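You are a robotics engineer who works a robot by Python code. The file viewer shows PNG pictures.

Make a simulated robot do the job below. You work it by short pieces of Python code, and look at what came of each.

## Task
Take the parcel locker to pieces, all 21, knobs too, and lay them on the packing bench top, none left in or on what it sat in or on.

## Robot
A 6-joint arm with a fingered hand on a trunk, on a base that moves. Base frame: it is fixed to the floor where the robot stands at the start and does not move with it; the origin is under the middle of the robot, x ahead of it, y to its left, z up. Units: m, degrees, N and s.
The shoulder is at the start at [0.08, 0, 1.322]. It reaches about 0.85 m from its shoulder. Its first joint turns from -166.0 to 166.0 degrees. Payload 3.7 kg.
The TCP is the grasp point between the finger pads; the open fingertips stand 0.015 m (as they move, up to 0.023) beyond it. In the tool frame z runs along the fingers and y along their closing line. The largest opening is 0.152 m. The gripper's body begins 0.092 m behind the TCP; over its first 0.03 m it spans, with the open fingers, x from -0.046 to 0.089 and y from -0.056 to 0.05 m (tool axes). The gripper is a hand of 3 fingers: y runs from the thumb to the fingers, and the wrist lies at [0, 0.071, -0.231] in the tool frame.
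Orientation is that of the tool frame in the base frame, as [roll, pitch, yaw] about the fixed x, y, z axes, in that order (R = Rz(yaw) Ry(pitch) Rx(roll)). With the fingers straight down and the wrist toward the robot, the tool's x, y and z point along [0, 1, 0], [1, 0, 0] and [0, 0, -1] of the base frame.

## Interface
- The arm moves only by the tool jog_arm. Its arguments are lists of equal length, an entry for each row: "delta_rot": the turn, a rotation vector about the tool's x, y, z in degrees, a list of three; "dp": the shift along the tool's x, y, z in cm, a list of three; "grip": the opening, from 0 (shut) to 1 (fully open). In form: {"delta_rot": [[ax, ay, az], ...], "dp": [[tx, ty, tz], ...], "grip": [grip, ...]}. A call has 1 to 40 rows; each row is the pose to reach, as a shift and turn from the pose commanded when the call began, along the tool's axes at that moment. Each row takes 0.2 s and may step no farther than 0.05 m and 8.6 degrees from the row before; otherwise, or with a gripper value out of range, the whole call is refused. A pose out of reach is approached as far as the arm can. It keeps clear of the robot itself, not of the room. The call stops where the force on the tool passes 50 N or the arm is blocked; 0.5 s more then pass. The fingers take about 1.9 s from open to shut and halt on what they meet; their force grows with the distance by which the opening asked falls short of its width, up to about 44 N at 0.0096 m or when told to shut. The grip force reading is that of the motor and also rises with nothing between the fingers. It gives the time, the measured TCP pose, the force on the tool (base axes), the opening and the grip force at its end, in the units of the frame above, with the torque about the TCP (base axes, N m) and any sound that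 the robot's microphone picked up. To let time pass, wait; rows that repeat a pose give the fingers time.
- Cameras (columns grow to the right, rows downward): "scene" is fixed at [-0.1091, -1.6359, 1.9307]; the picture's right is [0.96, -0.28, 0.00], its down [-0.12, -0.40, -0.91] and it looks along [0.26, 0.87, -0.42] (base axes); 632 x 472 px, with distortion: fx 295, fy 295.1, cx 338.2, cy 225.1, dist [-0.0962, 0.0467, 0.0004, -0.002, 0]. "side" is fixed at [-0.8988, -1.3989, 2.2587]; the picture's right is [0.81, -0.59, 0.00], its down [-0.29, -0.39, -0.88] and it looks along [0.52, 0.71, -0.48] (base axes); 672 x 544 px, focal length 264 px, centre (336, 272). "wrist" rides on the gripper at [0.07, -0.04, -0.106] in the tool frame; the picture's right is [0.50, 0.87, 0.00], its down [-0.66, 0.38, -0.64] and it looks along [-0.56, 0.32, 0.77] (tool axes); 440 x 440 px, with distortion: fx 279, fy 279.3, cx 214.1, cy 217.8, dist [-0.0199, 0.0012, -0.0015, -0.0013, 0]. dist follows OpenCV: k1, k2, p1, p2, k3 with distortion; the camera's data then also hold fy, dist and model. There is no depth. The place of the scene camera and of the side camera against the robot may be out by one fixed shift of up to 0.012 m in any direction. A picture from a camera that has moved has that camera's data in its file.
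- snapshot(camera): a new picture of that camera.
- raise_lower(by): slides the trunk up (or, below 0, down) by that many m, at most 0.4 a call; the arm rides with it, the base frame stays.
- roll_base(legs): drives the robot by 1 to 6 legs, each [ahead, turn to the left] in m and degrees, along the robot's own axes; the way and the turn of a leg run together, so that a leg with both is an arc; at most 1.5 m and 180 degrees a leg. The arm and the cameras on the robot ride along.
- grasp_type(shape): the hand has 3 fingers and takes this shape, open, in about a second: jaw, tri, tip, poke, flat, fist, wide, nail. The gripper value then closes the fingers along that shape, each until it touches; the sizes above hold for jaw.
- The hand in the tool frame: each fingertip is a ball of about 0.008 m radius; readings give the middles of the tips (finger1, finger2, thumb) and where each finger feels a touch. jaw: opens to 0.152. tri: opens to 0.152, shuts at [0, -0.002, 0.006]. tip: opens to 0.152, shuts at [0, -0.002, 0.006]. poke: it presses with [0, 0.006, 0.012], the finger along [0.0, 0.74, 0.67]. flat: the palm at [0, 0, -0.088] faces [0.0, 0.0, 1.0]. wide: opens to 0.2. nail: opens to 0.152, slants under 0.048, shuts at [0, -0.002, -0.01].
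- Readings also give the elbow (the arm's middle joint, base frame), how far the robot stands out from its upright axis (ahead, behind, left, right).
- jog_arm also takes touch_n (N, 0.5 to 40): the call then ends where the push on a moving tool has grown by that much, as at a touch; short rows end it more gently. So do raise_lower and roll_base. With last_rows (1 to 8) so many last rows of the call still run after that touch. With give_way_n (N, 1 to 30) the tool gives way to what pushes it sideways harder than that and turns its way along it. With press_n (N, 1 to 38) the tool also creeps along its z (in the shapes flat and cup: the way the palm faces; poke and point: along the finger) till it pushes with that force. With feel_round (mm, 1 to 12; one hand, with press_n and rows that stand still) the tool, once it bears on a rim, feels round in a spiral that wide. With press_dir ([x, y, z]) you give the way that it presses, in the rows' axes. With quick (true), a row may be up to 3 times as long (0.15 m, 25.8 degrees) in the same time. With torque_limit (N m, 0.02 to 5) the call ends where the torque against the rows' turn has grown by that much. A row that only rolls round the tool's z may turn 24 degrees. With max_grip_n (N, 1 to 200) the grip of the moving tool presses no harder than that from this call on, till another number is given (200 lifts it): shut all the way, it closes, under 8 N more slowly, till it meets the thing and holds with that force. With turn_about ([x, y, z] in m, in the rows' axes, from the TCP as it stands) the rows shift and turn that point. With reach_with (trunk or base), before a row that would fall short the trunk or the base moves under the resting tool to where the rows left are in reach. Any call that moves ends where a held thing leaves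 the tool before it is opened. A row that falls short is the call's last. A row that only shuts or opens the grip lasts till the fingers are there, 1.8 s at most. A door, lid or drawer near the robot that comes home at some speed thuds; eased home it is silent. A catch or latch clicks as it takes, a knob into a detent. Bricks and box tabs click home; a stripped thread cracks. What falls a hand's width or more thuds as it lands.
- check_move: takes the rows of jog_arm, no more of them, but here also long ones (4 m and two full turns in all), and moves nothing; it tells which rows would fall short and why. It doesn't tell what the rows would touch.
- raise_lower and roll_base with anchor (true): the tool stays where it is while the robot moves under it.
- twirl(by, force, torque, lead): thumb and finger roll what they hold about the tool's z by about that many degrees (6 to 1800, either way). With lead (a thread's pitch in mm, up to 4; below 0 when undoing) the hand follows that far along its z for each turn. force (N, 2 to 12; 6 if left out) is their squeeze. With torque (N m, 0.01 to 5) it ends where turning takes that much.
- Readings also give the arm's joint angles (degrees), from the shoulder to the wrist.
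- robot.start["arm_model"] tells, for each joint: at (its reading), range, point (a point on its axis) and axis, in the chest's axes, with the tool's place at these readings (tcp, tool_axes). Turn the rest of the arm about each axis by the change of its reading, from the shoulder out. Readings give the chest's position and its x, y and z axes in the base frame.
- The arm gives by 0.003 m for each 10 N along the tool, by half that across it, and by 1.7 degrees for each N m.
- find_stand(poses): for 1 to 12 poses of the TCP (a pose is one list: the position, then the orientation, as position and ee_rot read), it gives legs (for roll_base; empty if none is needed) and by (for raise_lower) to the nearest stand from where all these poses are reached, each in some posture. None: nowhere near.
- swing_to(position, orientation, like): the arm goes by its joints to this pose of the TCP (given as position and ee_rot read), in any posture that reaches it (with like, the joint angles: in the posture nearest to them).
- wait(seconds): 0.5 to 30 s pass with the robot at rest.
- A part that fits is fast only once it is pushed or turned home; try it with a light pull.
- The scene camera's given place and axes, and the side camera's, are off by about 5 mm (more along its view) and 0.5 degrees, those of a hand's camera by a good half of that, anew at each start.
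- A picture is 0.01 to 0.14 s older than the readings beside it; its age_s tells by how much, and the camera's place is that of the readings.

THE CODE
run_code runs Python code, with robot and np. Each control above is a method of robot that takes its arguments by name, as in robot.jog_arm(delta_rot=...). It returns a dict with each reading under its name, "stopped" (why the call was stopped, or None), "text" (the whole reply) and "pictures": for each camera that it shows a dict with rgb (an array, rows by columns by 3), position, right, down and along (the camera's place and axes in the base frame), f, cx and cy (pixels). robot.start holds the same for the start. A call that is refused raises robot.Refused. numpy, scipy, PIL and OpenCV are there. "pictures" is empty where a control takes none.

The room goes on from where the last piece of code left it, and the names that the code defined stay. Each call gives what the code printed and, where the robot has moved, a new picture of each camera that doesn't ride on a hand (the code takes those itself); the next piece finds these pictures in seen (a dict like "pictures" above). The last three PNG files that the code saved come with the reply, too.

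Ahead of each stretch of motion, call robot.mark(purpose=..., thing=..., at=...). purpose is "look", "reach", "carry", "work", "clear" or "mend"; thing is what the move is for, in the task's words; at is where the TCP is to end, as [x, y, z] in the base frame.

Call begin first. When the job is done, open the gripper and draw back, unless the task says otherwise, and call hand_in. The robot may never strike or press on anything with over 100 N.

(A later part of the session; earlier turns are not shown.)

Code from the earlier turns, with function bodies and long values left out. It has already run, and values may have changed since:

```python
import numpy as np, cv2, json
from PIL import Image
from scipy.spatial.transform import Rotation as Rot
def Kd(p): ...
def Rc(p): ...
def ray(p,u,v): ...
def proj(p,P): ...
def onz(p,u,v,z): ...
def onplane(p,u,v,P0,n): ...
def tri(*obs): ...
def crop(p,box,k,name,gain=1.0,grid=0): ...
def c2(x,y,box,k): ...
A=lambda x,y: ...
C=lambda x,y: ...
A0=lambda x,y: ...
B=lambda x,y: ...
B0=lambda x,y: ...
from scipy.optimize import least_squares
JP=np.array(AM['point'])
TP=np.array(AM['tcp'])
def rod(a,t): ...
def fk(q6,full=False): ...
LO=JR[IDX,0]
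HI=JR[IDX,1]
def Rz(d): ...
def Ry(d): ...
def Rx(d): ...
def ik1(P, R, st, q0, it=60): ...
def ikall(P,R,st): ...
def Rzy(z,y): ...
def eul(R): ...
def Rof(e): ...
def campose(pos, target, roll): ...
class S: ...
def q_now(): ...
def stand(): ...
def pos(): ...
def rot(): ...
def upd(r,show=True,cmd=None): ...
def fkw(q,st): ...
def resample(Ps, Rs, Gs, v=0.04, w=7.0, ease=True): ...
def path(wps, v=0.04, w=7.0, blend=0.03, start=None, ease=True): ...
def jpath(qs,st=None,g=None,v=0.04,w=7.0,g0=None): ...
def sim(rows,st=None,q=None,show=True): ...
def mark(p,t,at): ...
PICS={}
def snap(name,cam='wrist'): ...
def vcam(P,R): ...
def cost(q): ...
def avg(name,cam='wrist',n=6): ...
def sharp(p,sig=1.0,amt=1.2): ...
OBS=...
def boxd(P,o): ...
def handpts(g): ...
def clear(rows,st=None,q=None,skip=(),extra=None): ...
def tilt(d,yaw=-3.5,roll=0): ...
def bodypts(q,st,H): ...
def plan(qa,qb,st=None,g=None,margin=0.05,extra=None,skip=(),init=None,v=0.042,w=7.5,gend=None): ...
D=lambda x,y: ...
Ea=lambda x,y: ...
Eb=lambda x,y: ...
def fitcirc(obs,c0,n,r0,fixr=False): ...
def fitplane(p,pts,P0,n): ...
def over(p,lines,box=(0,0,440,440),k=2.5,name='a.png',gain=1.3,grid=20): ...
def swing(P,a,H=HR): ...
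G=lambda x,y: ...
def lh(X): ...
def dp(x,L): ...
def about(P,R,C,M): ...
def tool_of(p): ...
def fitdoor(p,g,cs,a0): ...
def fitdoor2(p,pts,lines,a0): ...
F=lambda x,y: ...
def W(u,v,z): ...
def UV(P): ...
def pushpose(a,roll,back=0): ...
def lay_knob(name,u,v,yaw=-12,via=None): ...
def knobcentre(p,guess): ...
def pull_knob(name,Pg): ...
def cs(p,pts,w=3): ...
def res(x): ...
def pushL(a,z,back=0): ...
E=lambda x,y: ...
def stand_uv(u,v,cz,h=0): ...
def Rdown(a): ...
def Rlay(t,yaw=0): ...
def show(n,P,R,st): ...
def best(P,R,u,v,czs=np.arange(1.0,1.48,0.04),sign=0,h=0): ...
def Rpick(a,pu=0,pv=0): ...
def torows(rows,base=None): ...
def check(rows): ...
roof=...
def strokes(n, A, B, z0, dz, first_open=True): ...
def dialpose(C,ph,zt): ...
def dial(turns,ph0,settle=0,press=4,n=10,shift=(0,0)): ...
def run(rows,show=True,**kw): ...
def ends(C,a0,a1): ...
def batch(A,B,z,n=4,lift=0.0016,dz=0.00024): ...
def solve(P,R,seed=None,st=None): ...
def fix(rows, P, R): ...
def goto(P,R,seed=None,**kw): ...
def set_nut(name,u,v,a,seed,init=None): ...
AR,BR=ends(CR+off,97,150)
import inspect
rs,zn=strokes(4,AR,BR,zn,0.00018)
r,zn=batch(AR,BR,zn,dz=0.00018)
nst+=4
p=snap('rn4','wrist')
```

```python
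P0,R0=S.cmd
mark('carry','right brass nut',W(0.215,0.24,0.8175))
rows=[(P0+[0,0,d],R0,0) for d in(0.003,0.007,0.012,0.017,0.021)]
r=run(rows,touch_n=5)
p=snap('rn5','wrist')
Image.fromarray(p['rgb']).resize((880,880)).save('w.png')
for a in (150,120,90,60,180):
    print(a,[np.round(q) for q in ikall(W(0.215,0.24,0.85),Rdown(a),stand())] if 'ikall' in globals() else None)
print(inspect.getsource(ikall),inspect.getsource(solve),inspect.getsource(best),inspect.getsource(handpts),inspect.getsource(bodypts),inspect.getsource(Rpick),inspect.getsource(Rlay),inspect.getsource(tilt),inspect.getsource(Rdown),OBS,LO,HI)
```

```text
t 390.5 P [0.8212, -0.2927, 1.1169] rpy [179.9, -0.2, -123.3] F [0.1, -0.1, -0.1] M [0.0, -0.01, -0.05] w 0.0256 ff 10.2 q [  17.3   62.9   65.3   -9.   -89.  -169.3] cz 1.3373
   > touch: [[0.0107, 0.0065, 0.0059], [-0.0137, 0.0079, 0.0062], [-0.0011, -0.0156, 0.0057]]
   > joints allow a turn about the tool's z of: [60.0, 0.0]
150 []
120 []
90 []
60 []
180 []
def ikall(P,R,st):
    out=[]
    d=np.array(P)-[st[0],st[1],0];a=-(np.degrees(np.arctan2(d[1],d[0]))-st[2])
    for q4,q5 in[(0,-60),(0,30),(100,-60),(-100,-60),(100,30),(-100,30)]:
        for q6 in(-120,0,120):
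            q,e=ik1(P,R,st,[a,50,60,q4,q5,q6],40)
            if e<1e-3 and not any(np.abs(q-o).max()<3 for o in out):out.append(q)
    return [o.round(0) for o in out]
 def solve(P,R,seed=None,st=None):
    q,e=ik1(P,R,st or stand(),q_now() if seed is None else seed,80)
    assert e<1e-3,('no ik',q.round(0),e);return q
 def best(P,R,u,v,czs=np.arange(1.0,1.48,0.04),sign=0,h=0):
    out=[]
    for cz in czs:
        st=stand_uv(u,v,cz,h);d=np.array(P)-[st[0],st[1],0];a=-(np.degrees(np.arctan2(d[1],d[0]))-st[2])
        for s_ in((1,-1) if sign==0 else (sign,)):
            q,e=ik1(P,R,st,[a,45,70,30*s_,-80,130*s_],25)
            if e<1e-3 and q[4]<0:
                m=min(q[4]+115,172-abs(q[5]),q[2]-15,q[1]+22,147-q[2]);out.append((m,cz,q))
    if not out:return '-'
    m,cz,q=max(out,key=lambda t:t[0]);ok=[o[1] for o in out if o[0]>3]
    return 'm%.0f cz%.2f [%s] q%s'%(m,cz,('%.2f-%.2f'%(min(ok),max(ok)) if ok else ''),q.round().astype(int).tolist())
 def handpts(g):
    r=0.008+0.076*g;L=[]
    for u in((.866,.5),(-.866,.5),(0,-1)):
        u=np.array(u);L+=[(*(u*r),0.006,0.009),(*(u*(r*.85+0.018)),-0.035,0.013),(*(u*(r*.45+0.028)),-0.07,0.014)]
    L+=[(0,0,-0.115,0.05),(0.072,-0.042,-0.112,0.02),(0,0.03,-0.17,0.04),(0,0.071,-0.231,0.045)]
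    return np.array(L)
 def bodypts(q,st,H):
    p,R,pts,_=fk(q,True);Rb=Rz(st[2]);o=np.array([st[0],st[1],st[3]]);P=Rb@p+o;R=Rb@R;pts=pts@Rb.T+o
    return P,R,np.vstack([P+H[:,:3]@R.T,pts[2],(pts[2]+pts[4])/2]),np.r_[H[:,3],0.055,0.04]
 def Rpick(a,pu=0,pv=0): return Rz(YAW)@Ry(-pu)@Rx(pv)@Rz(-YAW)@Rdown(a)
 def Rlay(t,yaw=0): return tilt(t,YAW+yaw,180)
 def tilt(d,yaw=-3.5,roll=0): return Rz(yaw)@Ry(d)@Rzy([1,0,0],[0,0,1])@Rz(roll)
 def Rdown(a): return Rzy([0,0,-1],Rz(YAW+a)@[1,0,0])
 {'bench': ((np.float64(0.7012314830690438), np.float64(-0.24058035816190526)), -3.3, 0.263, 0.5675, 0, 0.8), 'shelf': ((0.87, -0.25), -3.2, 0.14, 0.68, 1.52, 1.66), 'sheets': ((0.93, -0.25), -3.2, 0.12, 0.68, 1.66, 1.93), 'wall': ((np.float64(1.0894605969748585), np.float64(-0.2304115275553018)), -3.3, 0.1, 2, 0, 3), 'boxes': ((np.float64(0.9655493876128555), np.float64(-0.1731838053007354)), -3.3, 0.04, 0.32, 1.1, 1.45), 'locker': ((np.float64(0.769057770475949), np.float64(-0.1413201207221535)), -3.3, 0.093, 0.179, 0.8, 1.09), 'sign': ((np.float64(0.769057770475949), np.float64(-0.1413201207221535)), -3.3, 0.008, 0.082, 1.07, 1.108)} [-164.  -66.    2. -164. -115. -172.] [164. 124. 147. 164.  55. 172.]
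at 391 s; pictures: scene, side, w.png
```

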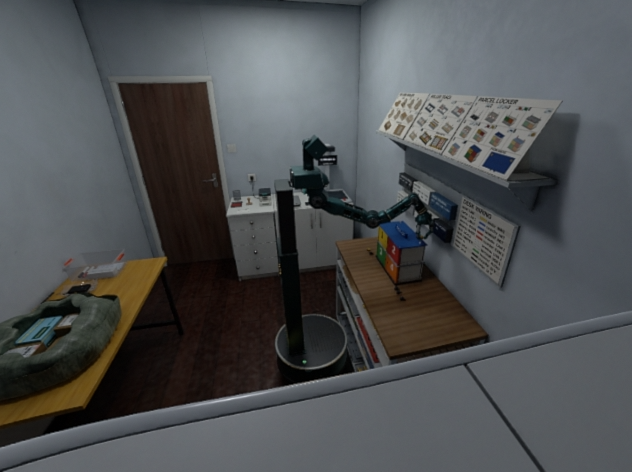

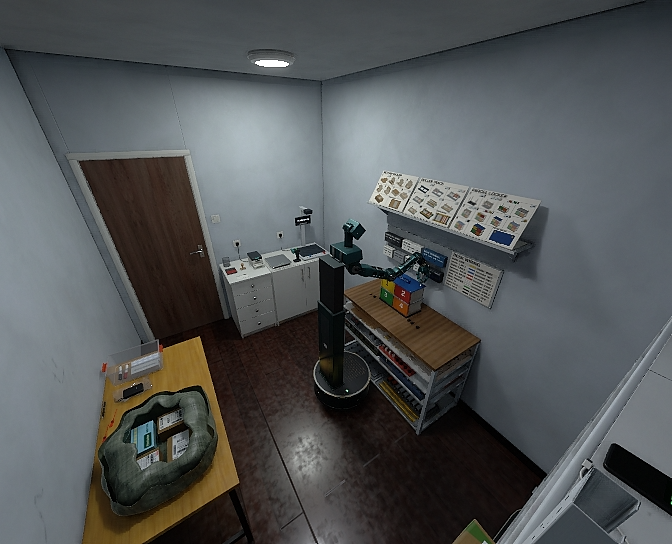

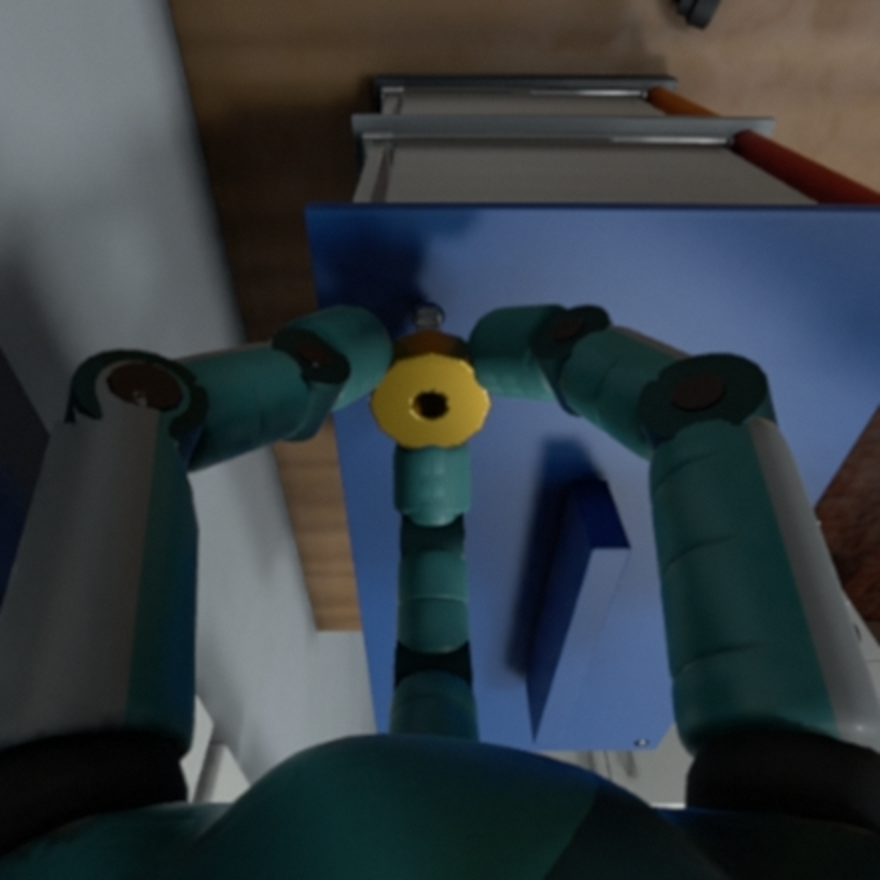

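```python
for v in (0.26,0.28,0.29,0.30,0.31):
    for a in (150,130,110):
        q,e=ik1(W(0.215,v,0.8175),Rdown(a),stand(),[40,30,40,0,-70,-160],80)
        print(v,a,q.round(0),round(e,4))
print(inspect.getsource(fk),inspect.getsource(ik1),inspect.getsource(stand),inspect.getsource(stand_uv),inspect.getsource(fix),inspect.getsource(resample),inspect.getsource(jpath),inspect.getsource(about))
```

```text
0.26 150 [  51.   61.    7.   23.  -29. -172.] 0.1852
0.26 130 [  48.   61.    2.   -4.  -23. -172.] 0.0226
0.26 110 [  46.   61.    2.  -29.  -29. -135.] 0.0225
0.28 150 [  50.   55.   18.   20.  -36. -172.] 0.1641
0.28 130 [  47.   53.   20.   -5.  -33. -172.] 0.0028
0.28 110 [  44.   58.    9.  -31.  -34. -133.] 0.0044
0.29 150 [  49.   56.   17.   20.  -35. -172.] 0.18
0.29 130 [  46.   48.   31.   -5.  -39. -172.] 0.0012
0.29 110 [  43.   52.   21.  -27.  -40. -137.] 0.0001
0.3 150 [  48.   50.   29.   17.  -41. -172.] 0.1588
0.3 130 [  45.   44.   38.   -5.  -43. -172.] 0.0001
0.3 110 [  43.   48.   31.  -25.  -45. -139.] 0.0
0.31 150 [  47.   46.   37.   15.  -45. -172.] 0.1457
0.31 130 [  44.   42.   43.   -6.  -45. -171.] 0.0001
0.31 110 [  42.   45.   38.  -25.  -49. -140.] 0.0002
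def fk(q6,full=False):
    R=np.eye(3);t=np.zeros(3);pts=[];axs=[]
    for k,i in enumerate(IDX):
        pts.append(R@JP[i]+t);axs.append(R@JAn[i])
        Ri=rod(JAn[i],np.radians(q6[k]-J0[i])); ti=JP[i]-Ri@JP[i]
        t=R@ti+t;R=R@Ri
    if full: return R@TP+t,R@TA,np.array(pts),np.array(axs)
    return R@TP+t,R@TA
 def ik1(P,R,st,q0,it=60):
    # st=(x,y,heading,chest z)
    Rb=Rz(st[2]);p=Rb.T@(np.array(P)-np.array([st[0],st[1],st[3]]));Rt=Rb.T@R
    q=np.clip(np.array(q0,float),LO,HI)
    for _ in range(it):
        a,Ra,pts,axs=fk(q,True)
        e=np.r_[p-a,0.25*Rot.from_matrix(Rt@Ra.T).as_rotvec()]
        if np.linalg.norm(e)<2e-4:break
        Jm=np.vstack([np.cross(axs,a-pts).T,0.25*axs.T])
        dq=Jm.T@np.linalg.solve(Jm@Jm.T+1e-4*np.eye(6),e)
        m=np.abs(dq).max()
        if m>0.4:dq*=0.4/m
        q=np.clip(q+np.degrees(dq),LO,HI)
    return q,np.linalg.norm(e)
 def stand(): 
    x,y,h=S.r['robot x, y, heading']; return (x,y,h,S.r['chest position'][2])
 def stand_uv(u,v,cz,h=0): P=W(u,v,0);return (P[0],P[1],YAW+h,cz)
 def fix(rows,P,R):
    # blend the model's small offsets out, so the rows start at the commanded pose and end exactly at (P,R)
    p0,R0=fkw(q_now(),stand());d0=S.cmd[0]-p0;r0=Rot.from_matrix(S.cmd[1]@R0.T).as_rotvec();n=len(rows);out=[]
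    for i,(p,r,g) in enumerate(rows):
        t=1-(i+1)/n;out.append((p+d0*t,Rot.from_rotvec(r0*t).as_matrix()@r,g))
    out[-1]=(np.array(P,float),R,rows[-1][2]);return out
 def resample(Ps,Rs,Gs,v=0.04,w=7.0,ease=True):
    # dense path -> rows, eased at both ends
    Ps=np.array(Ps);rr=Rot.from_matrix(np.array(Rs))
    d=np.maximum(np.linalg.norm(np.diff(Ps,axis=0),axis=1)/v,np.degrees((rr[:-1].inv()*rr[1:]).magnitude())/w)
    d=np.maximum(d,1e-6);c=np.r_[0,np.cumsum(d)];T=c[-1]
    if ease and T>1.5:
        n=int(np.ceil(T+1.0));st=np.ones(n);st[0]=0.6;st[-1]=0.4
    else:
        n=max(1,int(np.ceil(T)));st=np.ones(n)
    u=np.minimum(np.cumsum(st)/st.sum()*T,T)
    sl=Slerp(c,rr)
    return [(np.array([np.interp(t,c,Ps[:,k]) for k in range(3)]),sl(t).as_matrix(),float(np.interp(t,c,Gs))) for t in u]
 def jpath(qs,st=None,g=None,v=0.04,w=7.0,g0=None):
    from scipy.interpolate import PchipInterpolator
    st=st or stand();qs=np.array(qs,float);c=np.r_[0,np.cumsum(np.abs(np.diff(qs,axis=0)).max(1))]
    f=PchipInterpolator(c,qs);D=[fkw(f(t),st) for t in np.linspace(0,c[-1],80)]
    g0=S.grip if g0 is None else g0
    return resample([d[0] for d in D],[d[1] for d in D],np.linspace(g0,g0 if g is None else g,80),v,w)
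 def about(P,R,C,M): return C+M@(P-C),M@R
at 391 s; pictures: none, as the robot has not moved
```

```python
ok=set_nut('right brass nut',0.215,0.302,118,[43,46,35,-18,-45,-150])
print(ok)
p=snap('rn6','wrist')
Image.fromarray(p['rgb']).resize((880,880)).save('w.png')
```

```text
rows 15 maxerr 0.0001 maxstep [3. 3. 5. 1. 6. 2.] margin [121.  58.  35. 146.  24.   3.] end [  43.   45.   37.  -18.  -45. -152.]
  clearance {'bench': (0.003, 0), 'shelf': (0.096, 12), 'boxes': (0.054, 9), 'locker': (0.028, 0), 'sign': (0.082, 3)}
t 394.0 P [0.6389, -0.5051, 0.8179] rpy [-179.9, -0.1, -155.2] F [0.5, -0.8, 0.7] M [-0.02, -0.02, -0.02] w 0.0251 ff 10.8 q [  43.4   44.4   37.8  -17.7  -45.  -152.1] cz 1.3374
   > touch: [[0.0105, 0.0068, 0.0058], [-0.0129, 0.0072, 0.006], [-0.0011, -0.0146, 0.0058]]
   > joints allow a turn about the tool's z of: [20.0, -10.0]
t 396.0 P [0.6394, -0.5042, 0.8566] rpy [-179.9, 0.0, -155.2] F [0.2, 0.2, -0.7] M [0.0, -0.02, 0.0] w 0.042 ff 0.0 q [  43.3   42.    51.3  -15.1  -55.7 -156.1] cz 1.3373
   > joints allow a turn about the tool's z of: [40.0, -10.0]
True
at 396 s; pictures: scene, side, w.png
```

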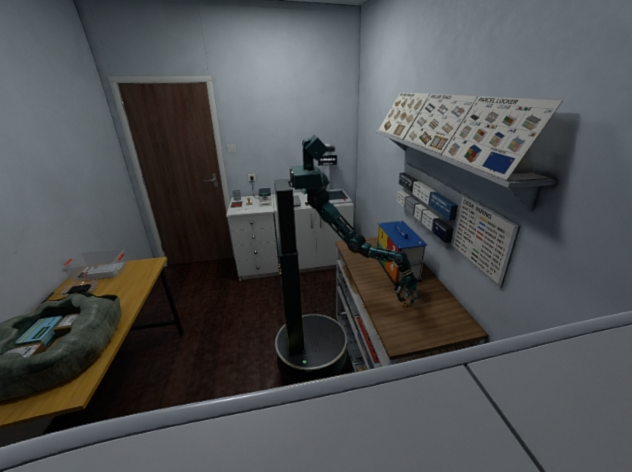

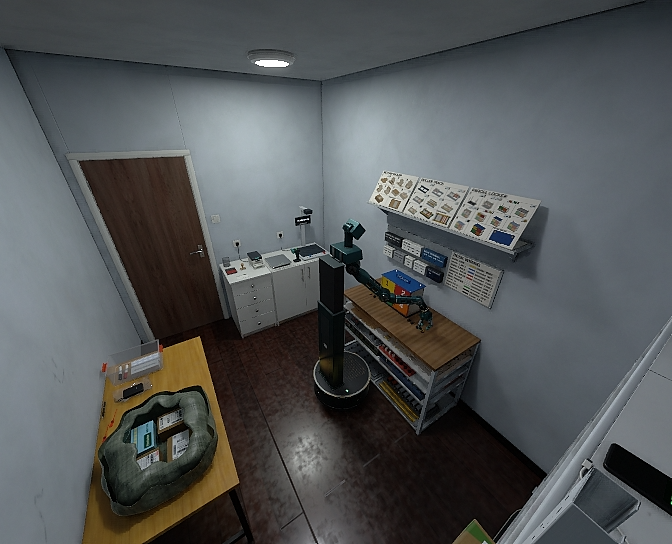

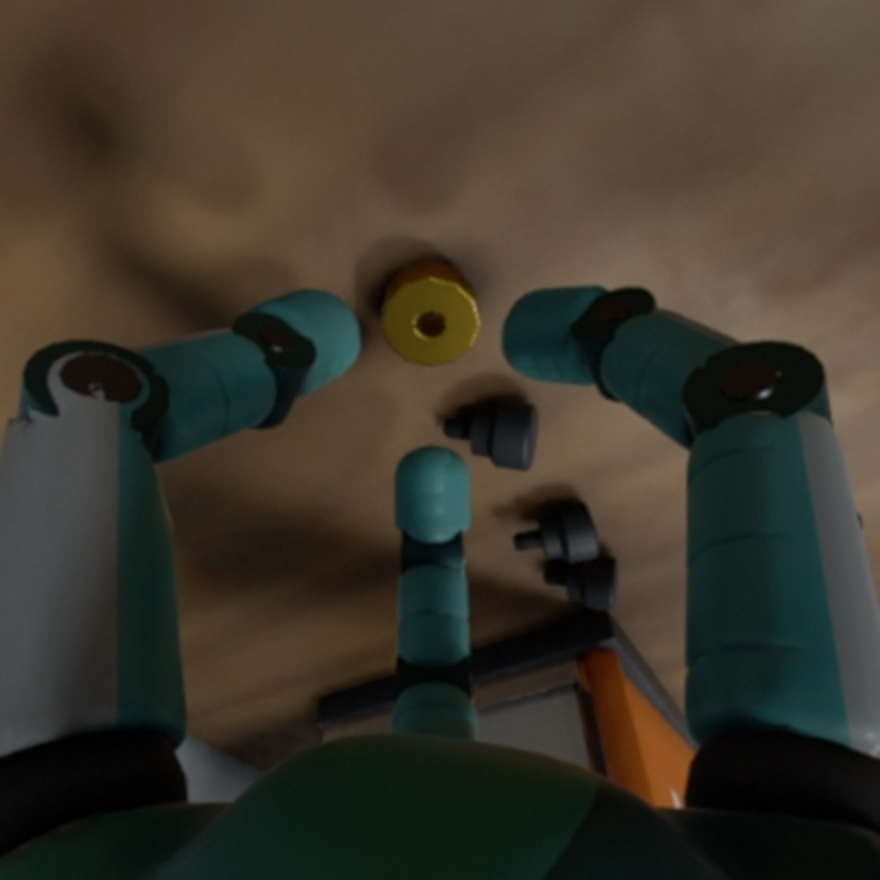

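```python
st=stand()
for a in (120,180,60):
    for nm,P in (('pick',W(0.3297,0.6705,1.099)),('lift',W(0.3297,0.6705,1.14)),('mid',W(0.12,0.74,1.12)),('place',W(0.095,0.755,0.832))):
        q,e=ik1(P,Rdown(a),st,[0,50,80,-20,-90,-130],80)
        print(a,nm,q.round(0),round(e,4))
print(JP, TP)
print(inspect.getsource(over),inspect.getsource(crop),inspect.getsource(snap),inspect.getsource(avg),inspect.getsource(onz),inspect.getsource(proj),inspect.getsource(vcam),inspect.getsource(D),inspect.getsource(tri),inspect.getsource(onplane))
print(list(PICS))
```

```text
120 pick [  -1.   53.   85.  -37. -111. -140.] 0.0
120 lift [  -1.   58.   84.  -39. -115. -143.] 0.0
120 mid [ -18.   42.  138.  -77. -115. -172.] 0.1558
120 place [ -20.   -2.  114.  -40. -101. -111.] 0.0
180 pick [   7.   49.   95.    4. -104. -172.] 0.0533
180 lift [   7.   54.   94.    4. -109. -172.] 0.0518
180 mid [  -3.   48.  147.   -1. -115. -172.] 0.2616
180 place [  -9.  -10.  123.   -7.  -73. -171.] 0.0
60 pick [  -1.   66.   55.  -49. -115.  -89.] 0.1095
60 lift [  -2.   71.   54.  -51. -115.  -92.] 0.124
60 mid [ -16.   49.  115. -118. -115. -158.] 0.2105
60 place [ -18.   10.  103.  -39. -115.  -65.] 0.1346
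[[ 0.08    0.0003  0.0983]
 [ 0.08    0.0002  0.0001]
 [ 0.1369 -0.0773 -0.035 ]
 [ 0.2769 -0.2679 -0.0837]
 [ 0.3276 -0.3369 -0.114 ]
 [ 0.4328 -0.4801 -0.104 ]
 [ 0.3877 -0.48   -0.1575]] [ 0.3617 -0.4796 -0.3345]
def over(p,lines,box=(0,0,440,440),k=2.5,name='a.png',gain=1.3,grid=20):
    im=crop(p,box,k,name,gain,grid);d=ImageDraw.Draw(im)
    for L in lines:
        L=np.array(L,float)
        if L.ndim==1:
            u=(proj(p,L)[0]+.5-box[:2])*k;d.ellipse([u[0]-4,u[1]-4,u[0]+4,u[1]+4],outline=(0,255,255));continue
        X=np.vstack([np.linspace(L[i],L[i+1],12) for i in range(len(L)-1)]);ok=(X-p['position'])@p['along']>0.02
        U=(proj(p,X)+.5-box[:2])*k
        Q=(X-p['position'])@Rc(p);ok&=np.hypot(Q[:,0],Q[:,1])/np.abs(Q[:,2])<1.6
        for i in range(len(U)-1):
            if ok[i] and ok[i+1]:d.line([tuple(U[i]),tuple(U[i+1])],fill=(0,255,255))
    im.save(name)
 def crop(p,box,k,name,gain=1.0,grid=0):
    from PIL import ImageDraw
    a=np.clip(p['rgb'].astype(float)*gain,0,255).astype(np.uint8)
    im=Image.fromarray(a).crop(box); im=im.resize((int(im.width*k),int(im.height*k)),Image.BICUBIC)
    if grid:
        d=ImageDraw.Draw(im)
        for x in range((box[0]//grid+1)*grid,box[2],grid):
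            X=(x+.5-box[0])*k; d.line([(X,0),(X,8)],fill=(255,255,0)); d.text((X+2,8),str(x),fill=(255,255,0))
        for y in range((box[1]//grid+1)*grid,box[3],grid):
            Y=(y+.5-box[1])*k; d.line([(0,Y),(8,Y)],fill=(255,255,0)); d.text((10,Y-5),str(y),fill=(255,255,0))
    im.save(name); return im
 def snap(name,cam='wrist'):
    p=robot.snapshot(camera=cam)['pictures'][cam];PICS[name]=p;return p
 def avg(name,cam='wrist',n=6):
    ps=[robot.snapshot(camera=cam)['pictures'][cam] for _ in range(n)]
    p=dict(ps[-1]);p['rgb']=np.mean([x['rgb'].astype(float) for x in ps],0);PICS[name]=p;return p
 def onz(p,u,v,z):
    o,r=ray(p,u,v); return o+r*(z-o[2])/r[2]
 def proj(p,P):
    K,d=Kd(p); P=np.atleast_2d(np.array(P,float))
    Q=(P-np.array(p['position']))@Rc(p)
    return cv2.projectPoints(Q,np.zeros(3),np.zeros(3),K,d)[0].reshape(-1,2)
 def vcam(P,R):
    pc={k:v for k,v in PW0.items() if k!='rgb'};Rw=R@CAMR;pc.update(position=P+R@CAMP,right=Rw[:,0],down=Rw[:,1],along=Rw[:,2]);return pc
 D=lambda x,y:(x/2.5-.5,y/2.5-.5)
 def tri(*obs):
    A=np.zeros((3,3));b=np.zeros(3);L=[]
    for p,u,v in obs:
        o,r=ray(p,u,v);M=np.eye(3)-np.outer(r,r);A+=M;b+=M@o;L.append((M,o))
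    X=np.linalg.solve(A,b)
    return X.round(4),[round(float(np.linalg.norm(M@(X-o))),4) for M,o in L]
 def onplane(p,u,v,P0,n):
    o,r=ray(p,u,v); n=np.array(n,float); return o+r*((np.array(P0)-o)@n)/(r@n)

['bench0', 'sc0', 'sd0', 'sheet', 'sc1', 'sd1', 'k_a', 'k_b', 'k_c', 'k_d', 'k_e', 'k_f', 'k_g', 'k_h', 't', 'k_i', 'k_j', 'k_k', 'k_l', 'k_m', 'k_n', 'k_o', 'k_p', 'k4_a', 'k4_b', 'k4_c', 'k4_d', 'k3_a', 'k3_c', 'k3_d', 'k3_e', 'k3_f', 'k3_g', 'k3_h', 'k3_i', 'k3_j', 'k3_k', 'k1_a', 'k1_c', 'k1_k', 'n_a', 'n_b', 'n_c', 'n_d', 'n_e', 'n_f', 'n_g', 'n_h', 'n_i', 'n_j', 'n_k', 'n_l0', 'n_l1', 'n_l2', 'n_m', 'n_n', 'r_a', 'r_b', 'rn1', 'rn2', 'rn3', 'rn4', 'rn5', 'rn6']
at 396 s; pictures: none, as the robot has not moved
```

```python
x,y,h,cz=stand()
for cz in (1.34,1.40,1.44,1.475):
    st=(x,y,h,cz);print('cz',cz)
    for a in (120,):
        for nm,P,pu in (('pick',W(0.3297,0.6705,1.099),0),('lift',W(0.3297,0.6705,1.135),0),('m1',W(0.23,0.70,1.135),0),('m1',W(0.23,0.70,1.135),15),('mid',W(0.12,0.74,1.09),0),('mid',W(0.12,0.74,1.09),15),('mid',W(0.12,0.74,1.09),30),('m3',W(0.10,0.755,0.97),10),('place',W(0.095,0.755,0.832),0)):
            q,e=ik1(P,Rpick(a,pu),st,[0,50,80,-20,-90,-130],80)
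            print('  ',a,nm,pu,q.round(0),round(e,4))
print(Rpick(120,15)[:,2])
```

```text
cz 1.34
   120 pick 0 [  -1.   53.   84.  -37. -111. -140.] 0.0
   120 lift 0 [  -1.   57.   84.  -38. -114. -143.] 0.0
   120 m1 0 [  -6.   48.  112.  -50. -115. -156.] 0.0879
   120 m1 15 [  -7.   40.  127.  -48. -115. -150.] 0.0484
   120 mid 0 [ -18.   35.  137.  -70. -115. -168.] 0.1381
   120 mid 15 [ -20.   27.  147.  -65. -115. -157.] 0.0826
   120 mid 30 [ -25.   14.  147.  -62. -115. -141.] 0.0518
   120 m3 10 [ -23.    5.  138.  -51. -115. -127.] 0.0092
   120 place 0 [ -20.   -2.  114.  -40. -101. -111.] 0.0
cz 1.4
   120 pick 0 [  -1.   47.   83.  -36. -105. -135.] 0.0
   120 lift 0 [  -1.   50.   84.  -37. -108. -138.] 0.0
   120 m1 0 [  -6.   39.  112.  -45. -115. -148.] 0.0486
   120 m1 15 [  -7.   30.  126.  -43. -115. -141.] 0.0015
   120 mid 0 [ -17.   23.  134.  -56. -115. -150.] 0.0955
   120 mid 15 [ -20.   13.  145.  -54. -115. -139.] 0.0303
   120 mid 30 [ -25.    1.  147.  -55. -106. -123.] 0.0237
   120 m3 10 [ -23.   -3.  130.  -46. -106. -115.] 0.0
   120 place 0 [ -20.   -3.  102.  -39.  -91. -102.] 0.0
cz 1.44
   120 pick 0 [  -1.   43.   80.  -35. -100. -132.] 0.0
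   120 lift 0 [  -1.   46.   83.  -36. -104. -135.] 0.0
   120 m1 0 [  -6.   33.  111.  -42. -115. -142.] 0.0184
   120 m1 15 [  -7.   25.  124.  -41. -109. -135.] 0.0
   120 mid 0 [ -16.   16.  131.  -49. -115. -140.] 0.0568
   120 mid 15 [ -20.    6.  141.  -50. -113. -129.] 0.0
   120 mid 30 [ -25.   -6.  145.  -53.  -99. -113.] 0.0002
   120 m3 10 [ -23.   -6.  124.  -45. -100. -108.] 0.0
   120 place 0 [-20.  -3.  93. -40. -84. -97.] 0.0
cz 1.475
   120 pick 0 [  -1.   41.   77.  -35.  -95. -128.] 0.0
   120 lift 0 [  -1.   43.   80.  -35. -100. -132.] 0.0
   120 m1 0 [  -6.   29.  109.  -40. -113. -138.] 0.0001
   120 m1 15 [  -7.   20.  121.  -40. -104. -131.] 0.0
   120 mid 0 [ -16.   11.  128.  -45. -115. -133.] 0.0216
   120 mid 15 [ -20.    1.  137.  -47. -107. -122.] 0.0
   120 mid 30 [ -25.  -11.  140.  -52.  -93. -105.] 0.0
   120 m3 10 [ -23.   -7.  118.  -44.  -94. -103.] 0.0
   120 place 0 [-20.  -2.  84. -40. -78. -92.] 0.0
[ 0.2584 -0.0149 -0.9659]
at 396 s; pictures: none, as the robot has not moved
```

```python
Pk=W(0.3297,0.6705,1.099);Rk=Rdown(120)
mark('reach','roof',Pk)
r=upd(robot.raise_lower(by=0.133))
rows=goto(Pk+[0,0,0.045],Rk,[-1,43,80,-35,-100,-132],margin=0.045,gend=0.055/0.152)
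clear(rows)
if check(rows):
    r=run(rows)
    p=avg('roof_a')
    sign=[W(u,v,1.108) for u,v in((.317,.589),(.332,.589),(.332,.752),(.317,.752),(.317,.589))]
    over(p,[sign,roof],name='a.png')
```

```text
t 398.1 P [0.6387, -0.5034, 0.9888] rpy [-179.9, -0.1, -155.2] F [-0.2, 0.0, 0.3] M [0.02, 0.02, -0.01] w 0.042 ff 0.2 q [  43.4   42.1   51.2  -15.1  -55.7 -156.1] cz 1.4708
rows 13 maxerr 0.0000 maxstep [4. 2. 5. 2. 7. 3.] margin [123.  74.  50. 129.  13.  18.] end [  -1.   44.   81.  -35. -102. -133.]
  clearance {'shelf': (0.063, 12), 'boxes': (0.101, 9), 'locker': (0.039, 0), 'sign': (0.024, 3)}
t 401.2 P [0.7736, -0.1436, 1.1471] rpy [180.0, 0.3, -153.3] F [-0.3, -0.1, -0.2] M [0.0, 0.03, 0.01] w 0.0544 ff 0.0 q [  -1.1   44.1   82.7  -35.4 -102.4 -133.3] cz 1.4708
   > joints allow a turn about the tool's z of: [30.0, -40.0]
at 401 s; pictures: scene, side, a.png
```

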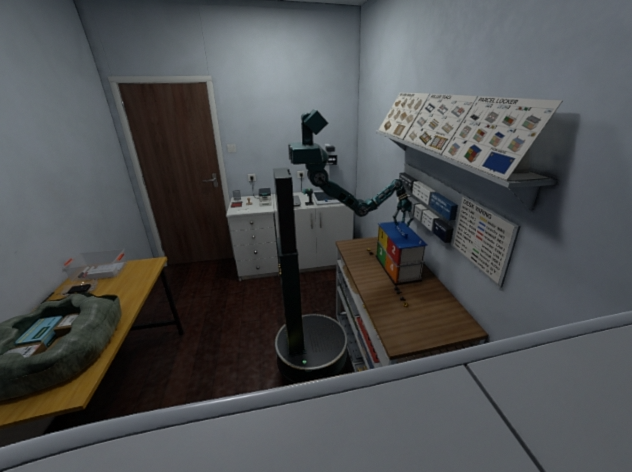

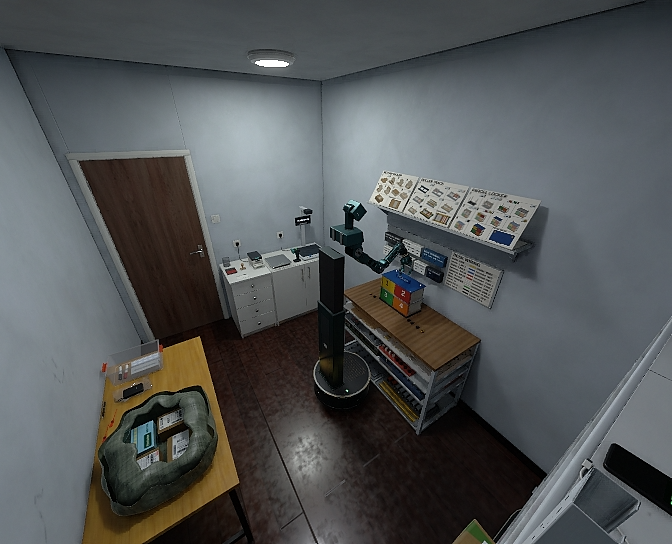

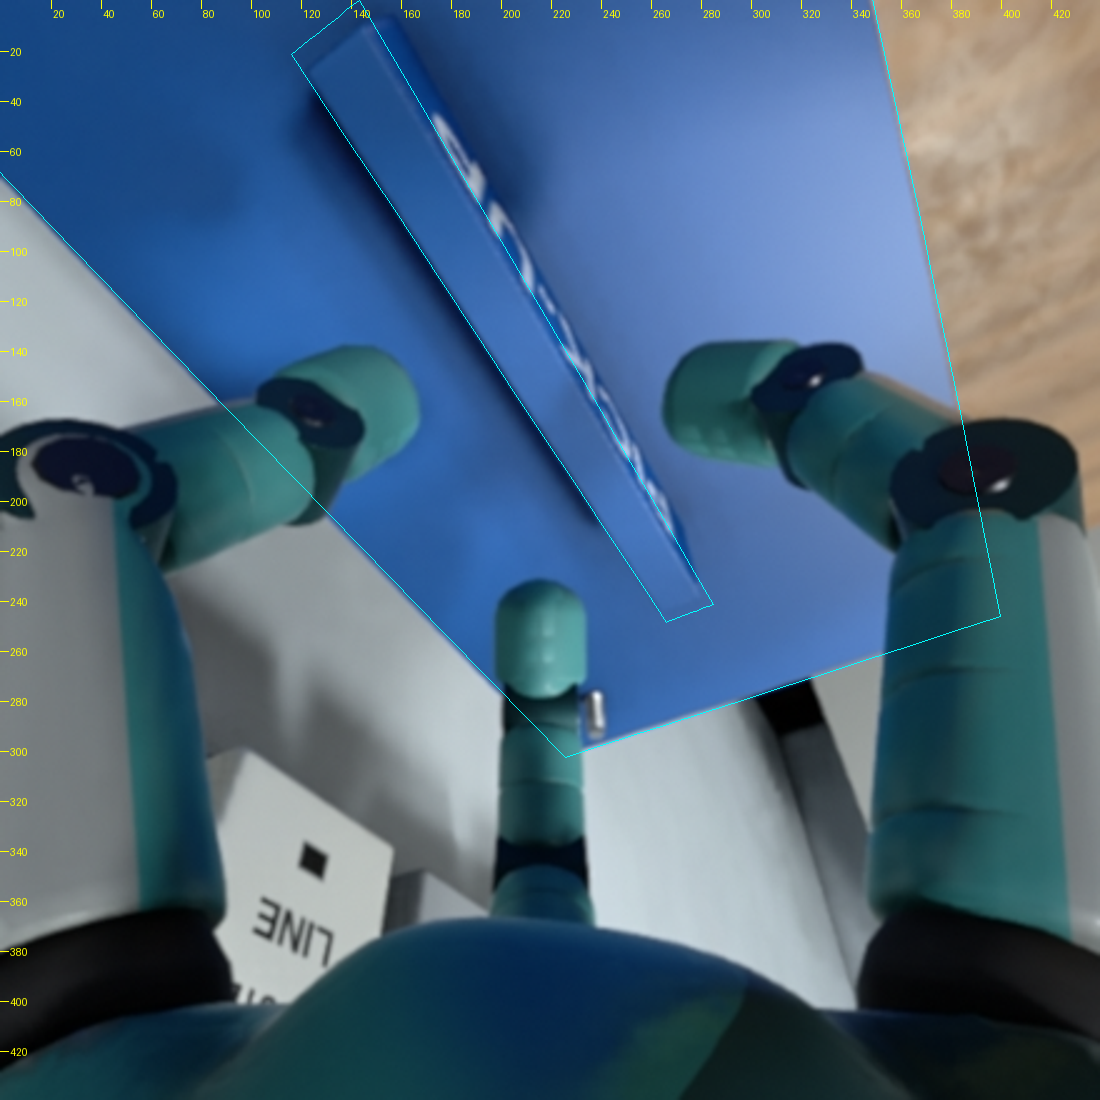

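```python
Pk=W(0.3302,0.6705,1.099)
rows=path([(Pk,Rk,0.05/0.152)],v=0.02)+[(Pk,Rk,0)]
r=run(rows,max_grip_n=24)
print(r['fingertips'])
if not r['stopped'] and r['width']>0.015:
    mark('work','roof',Pk+[0,0,0.034])
    rows=[(Pk+[0,0,d],Rk,0) for d in(0.003,0.008,0.014,0.021,0.028,0.034)]
    r=run(rows,touch_n=12)
    print(r['fingertips'])
p=avg('roof_b');over(p,[],name='a.png',k=2)
```

```text
t 404.2 P [0.7754, -0.1429, 1.1006] rpy [-180.0, 0.3, -153.4] F [1.0, 0.5, 0.9] M [0.05, 0.0, -0.05] w 0.0169 ff 0.0 q [  -1.    40.7   78.8  -34.6  -96.3 -129. ] cz 1.4709
   > touch: [[0.0118, 0.0077, 0.0076], [-0.008, 0.0105, 0.0076], -]
   > joints allow a turn about the tool's z of: [40.0, -40.0]
[[0.0183, 0.0096, 0.0066], [-0.0118, 0.0069, 0.0075], [0.0004, -0.0192, 0.0061]]
t 406.2 P [0.7768, -0.1397, 1.1318] rpy [179.8, 0.1, -153.4] F [3.1, 4.0, -6.2] M [-0.06, -0.01, -0.15] w 0.0137 ff 23.7 q [  -1.3   43.2   81.1  -35.2 -100.6 -131.7] cz 1.4699
   > touch: [[0.0142, 0.008, 0.0056], [-0.0014, 0.0046, 0.0077], [0.0014, -0.0028, 0.0019]]
   > joints allow a turn about the tool's z of: [30.0, -40.0]
[[0.0183, 0.0096, 0.0066], [-0.0062, 0.0024, 0.0046], [-0.0003, -0.0073, 0.0007]]
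at 406 s; pictures: scene, side, a.png
```

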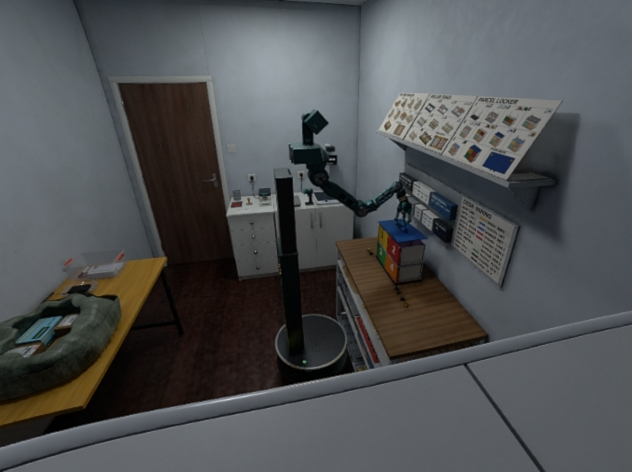

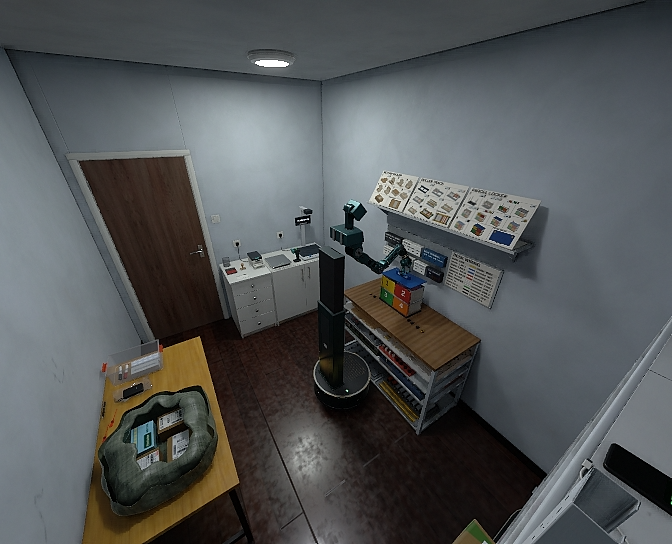

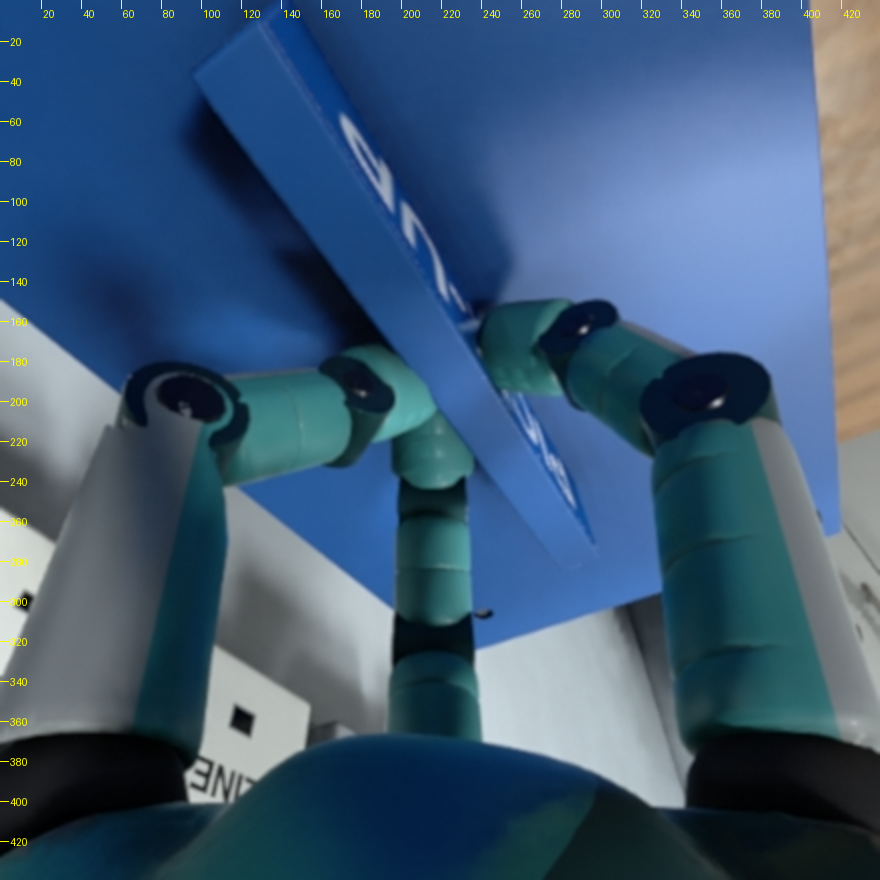

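```python
sc=avg('sc_r','scene',8);sd=avg('sd_r','side',8)
crop(sc,(360,190,450,290),9,'b.png',1.6,10);crop(sd,(365,245,445,325),11,'c.png',1.6,10)
p=PICS['roof_b']
over(p,[W(0.388,0.820,1.088),W(0.388,0.523,1.088),W(0.244,0.84,1.07)],box=(160,220,440,400),k=4,name='a.png')
print(roof)
```

```text
[array([ 0.6659, -0.3142,  1.073 ]), array([ 0.8516, -0.3249,  1.073 ]), array([0.8722, 0.0315, 1.073 ]), array([0.6865, 0.0422, 1.073 ]), array([ 0.6659, -0.3142,  1.073 ])]
at 406 s; pictures: b.png, c.png, a.png
```

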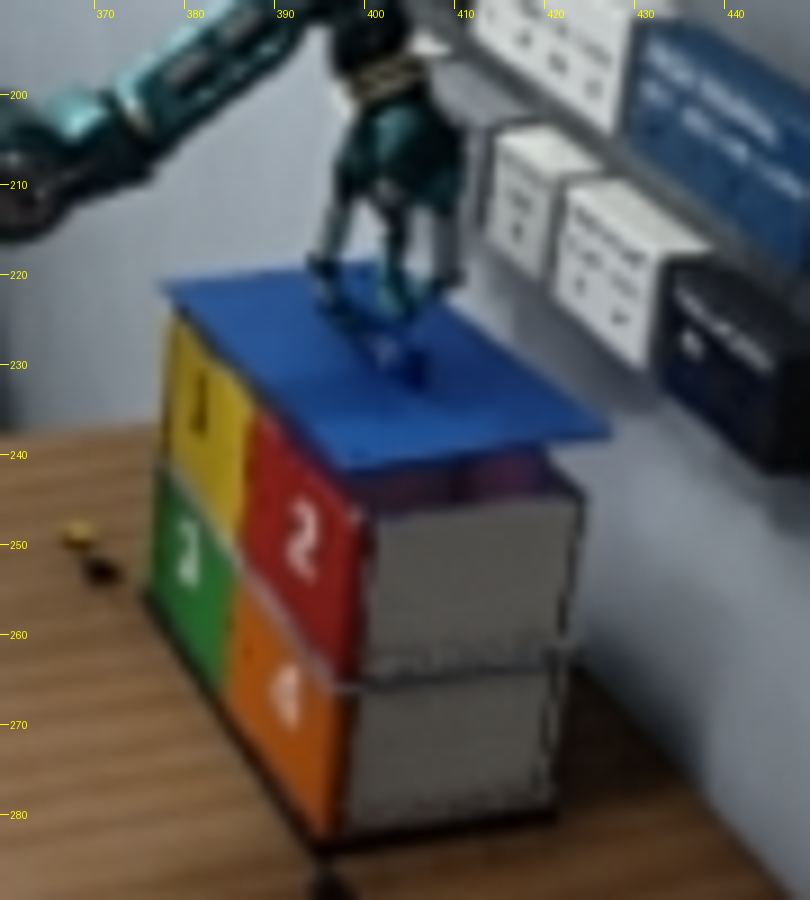

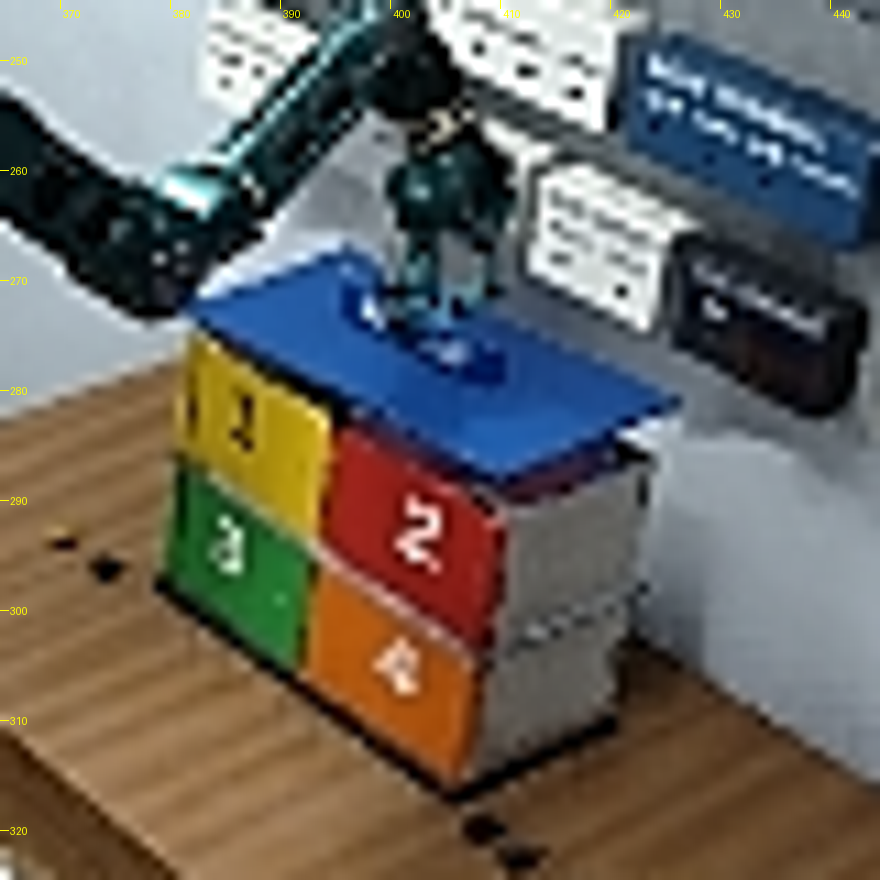

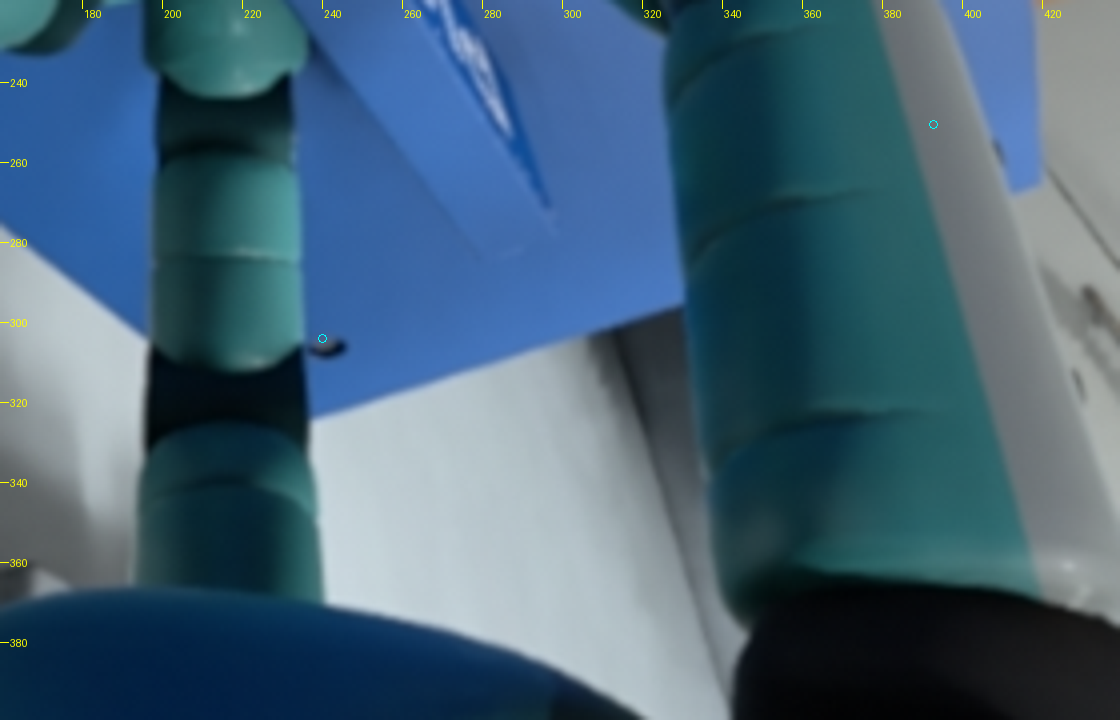

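```python
pa=PICS['roof_a'];pb=PICS['roof_b']
sg=[onz(pa,*D(x,y),1.107) for x,y in((309,68),(369,24),(667,615),(705,598))]
print([np.round(UV(s),4) for s in sg])
C0=W(0.3275,0.6705,1.073)
D2=lambda x,y:(x/2-.5,y/2-.5)
def T(x,X): return (np.array(X)-C0)@Rot.from_rotvec(x[3:]).as_matrix().T+C0+x[:3]
def ldist(p,uv,A,B):
    o,r=ray(p,*uv);n=np.cross(A-o,B-o);return 279*r@n/np.linalg.norm(n)/np.linalg.norm(r)
def res(x):
    e=[];Rf=T(x,roof)
    for s,uv in zip(sg,((193,77),(262,25),(565,570),(598,548))): e+=list(proj(pb,T(x,s))[0]-D2(*uv))
    for (i,j),uvs in (((3,0),((810,0),(840,533))),((2,3),((840,533),(477,648))),((1,2),((0,300),(392,610)))):
        e+=[ldist(pb,D2(*uv),Rf[i],Rf[j]) for uv in uvs]
    return np.array(e)
f=least_squares(res,np.zeros(6));print(f.x[:3].round(4),np.degrees(f.x[3:]).round(1),f.fun.round(1))
print(T(f.x,roof).round(4),T(f.x,W(0.388,0.820,1.073))-W(0.388,0.820,1.088), T(f.x,sg).round(4))
```

```text
[array([0.331, 0.592, 1.107]), array([0.3179, 0.5923, 1.107 ]), array([0.3309, 0.7502, 1.107 ]), array([0.3183, 0.7492, 1.107 ])]
[-0.0021  0.0009  0.0295] [-5.  -1.3 -0.3] [-0.6 -0.1  0.5 -0.5 -0.4  0.1  1.2  3.8  1.6  0.6  1.6  0.3  0.8  2.3]
[[ 0.6629 -0.3122  1.1152]
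 [ 0.8484 -0.3235  1.1204]
 [ 0.871   0.0314  1.0896]
 [ 0.6855  0.0428  1.0844]
 [ 0.6629 -0.3122  1.1152]] [-0.0013  0.0001  0.0033] [[ 0.7672 -0.2158  1.1432]
 [ 0.7541 -0.2147  1.1428]
 [ 0.7771 -0.0585  1.1296]
 [ 0.7645 -0.0587  1.1293]]
at 406 s; pictures: none, as the robot has not moved
```

```python
P0,R0=S.cmd
mark('work','roof',P0+[0.001,0,0.008])
rows=[(P0+np.array([0.001,0,0.008])*t,Rx(5*t)@R0,0) for t in(0.2,0.45,0.75,1)]
r=run(rows,touch_n=8)
print(r['fingertips'])
p=avg('roof_c');over(p,[W(0.388,0.820,1.088)],name='a.png',k=2)
sc=avg('sc_r','scene',8);crop(sc,(360,190,450,290),9,'b.png',1.6,10)
```

```text
t 407.6 P [0.7756, -0.1452, 1.1428] rpy [175.2, 2.4, -153.8] F [-0.5, -0.2, -3.3] M [0.0, -0.05, -0.03] w 0.0135 ff 24.2 q [   1.4   44.8   81.2  -29.7 -102.9 -132. ] cz 1.4707
   > touch: [[0.0135, 0.0078, 0.0063], [-0.001, 0.004, 0.0076], [0.0007, -0.0033, 0.0022]]
   > joints allow a turn about the tool's z of: [30.0, -40.0]
[[0.0182, 0.0102, 0.0072], [-0.0051, 0.0031, 0.0042], [-0.0003, -0.0073, 0.0007]]
at 408 s; pictures: scene, side, a.png, b.png
```

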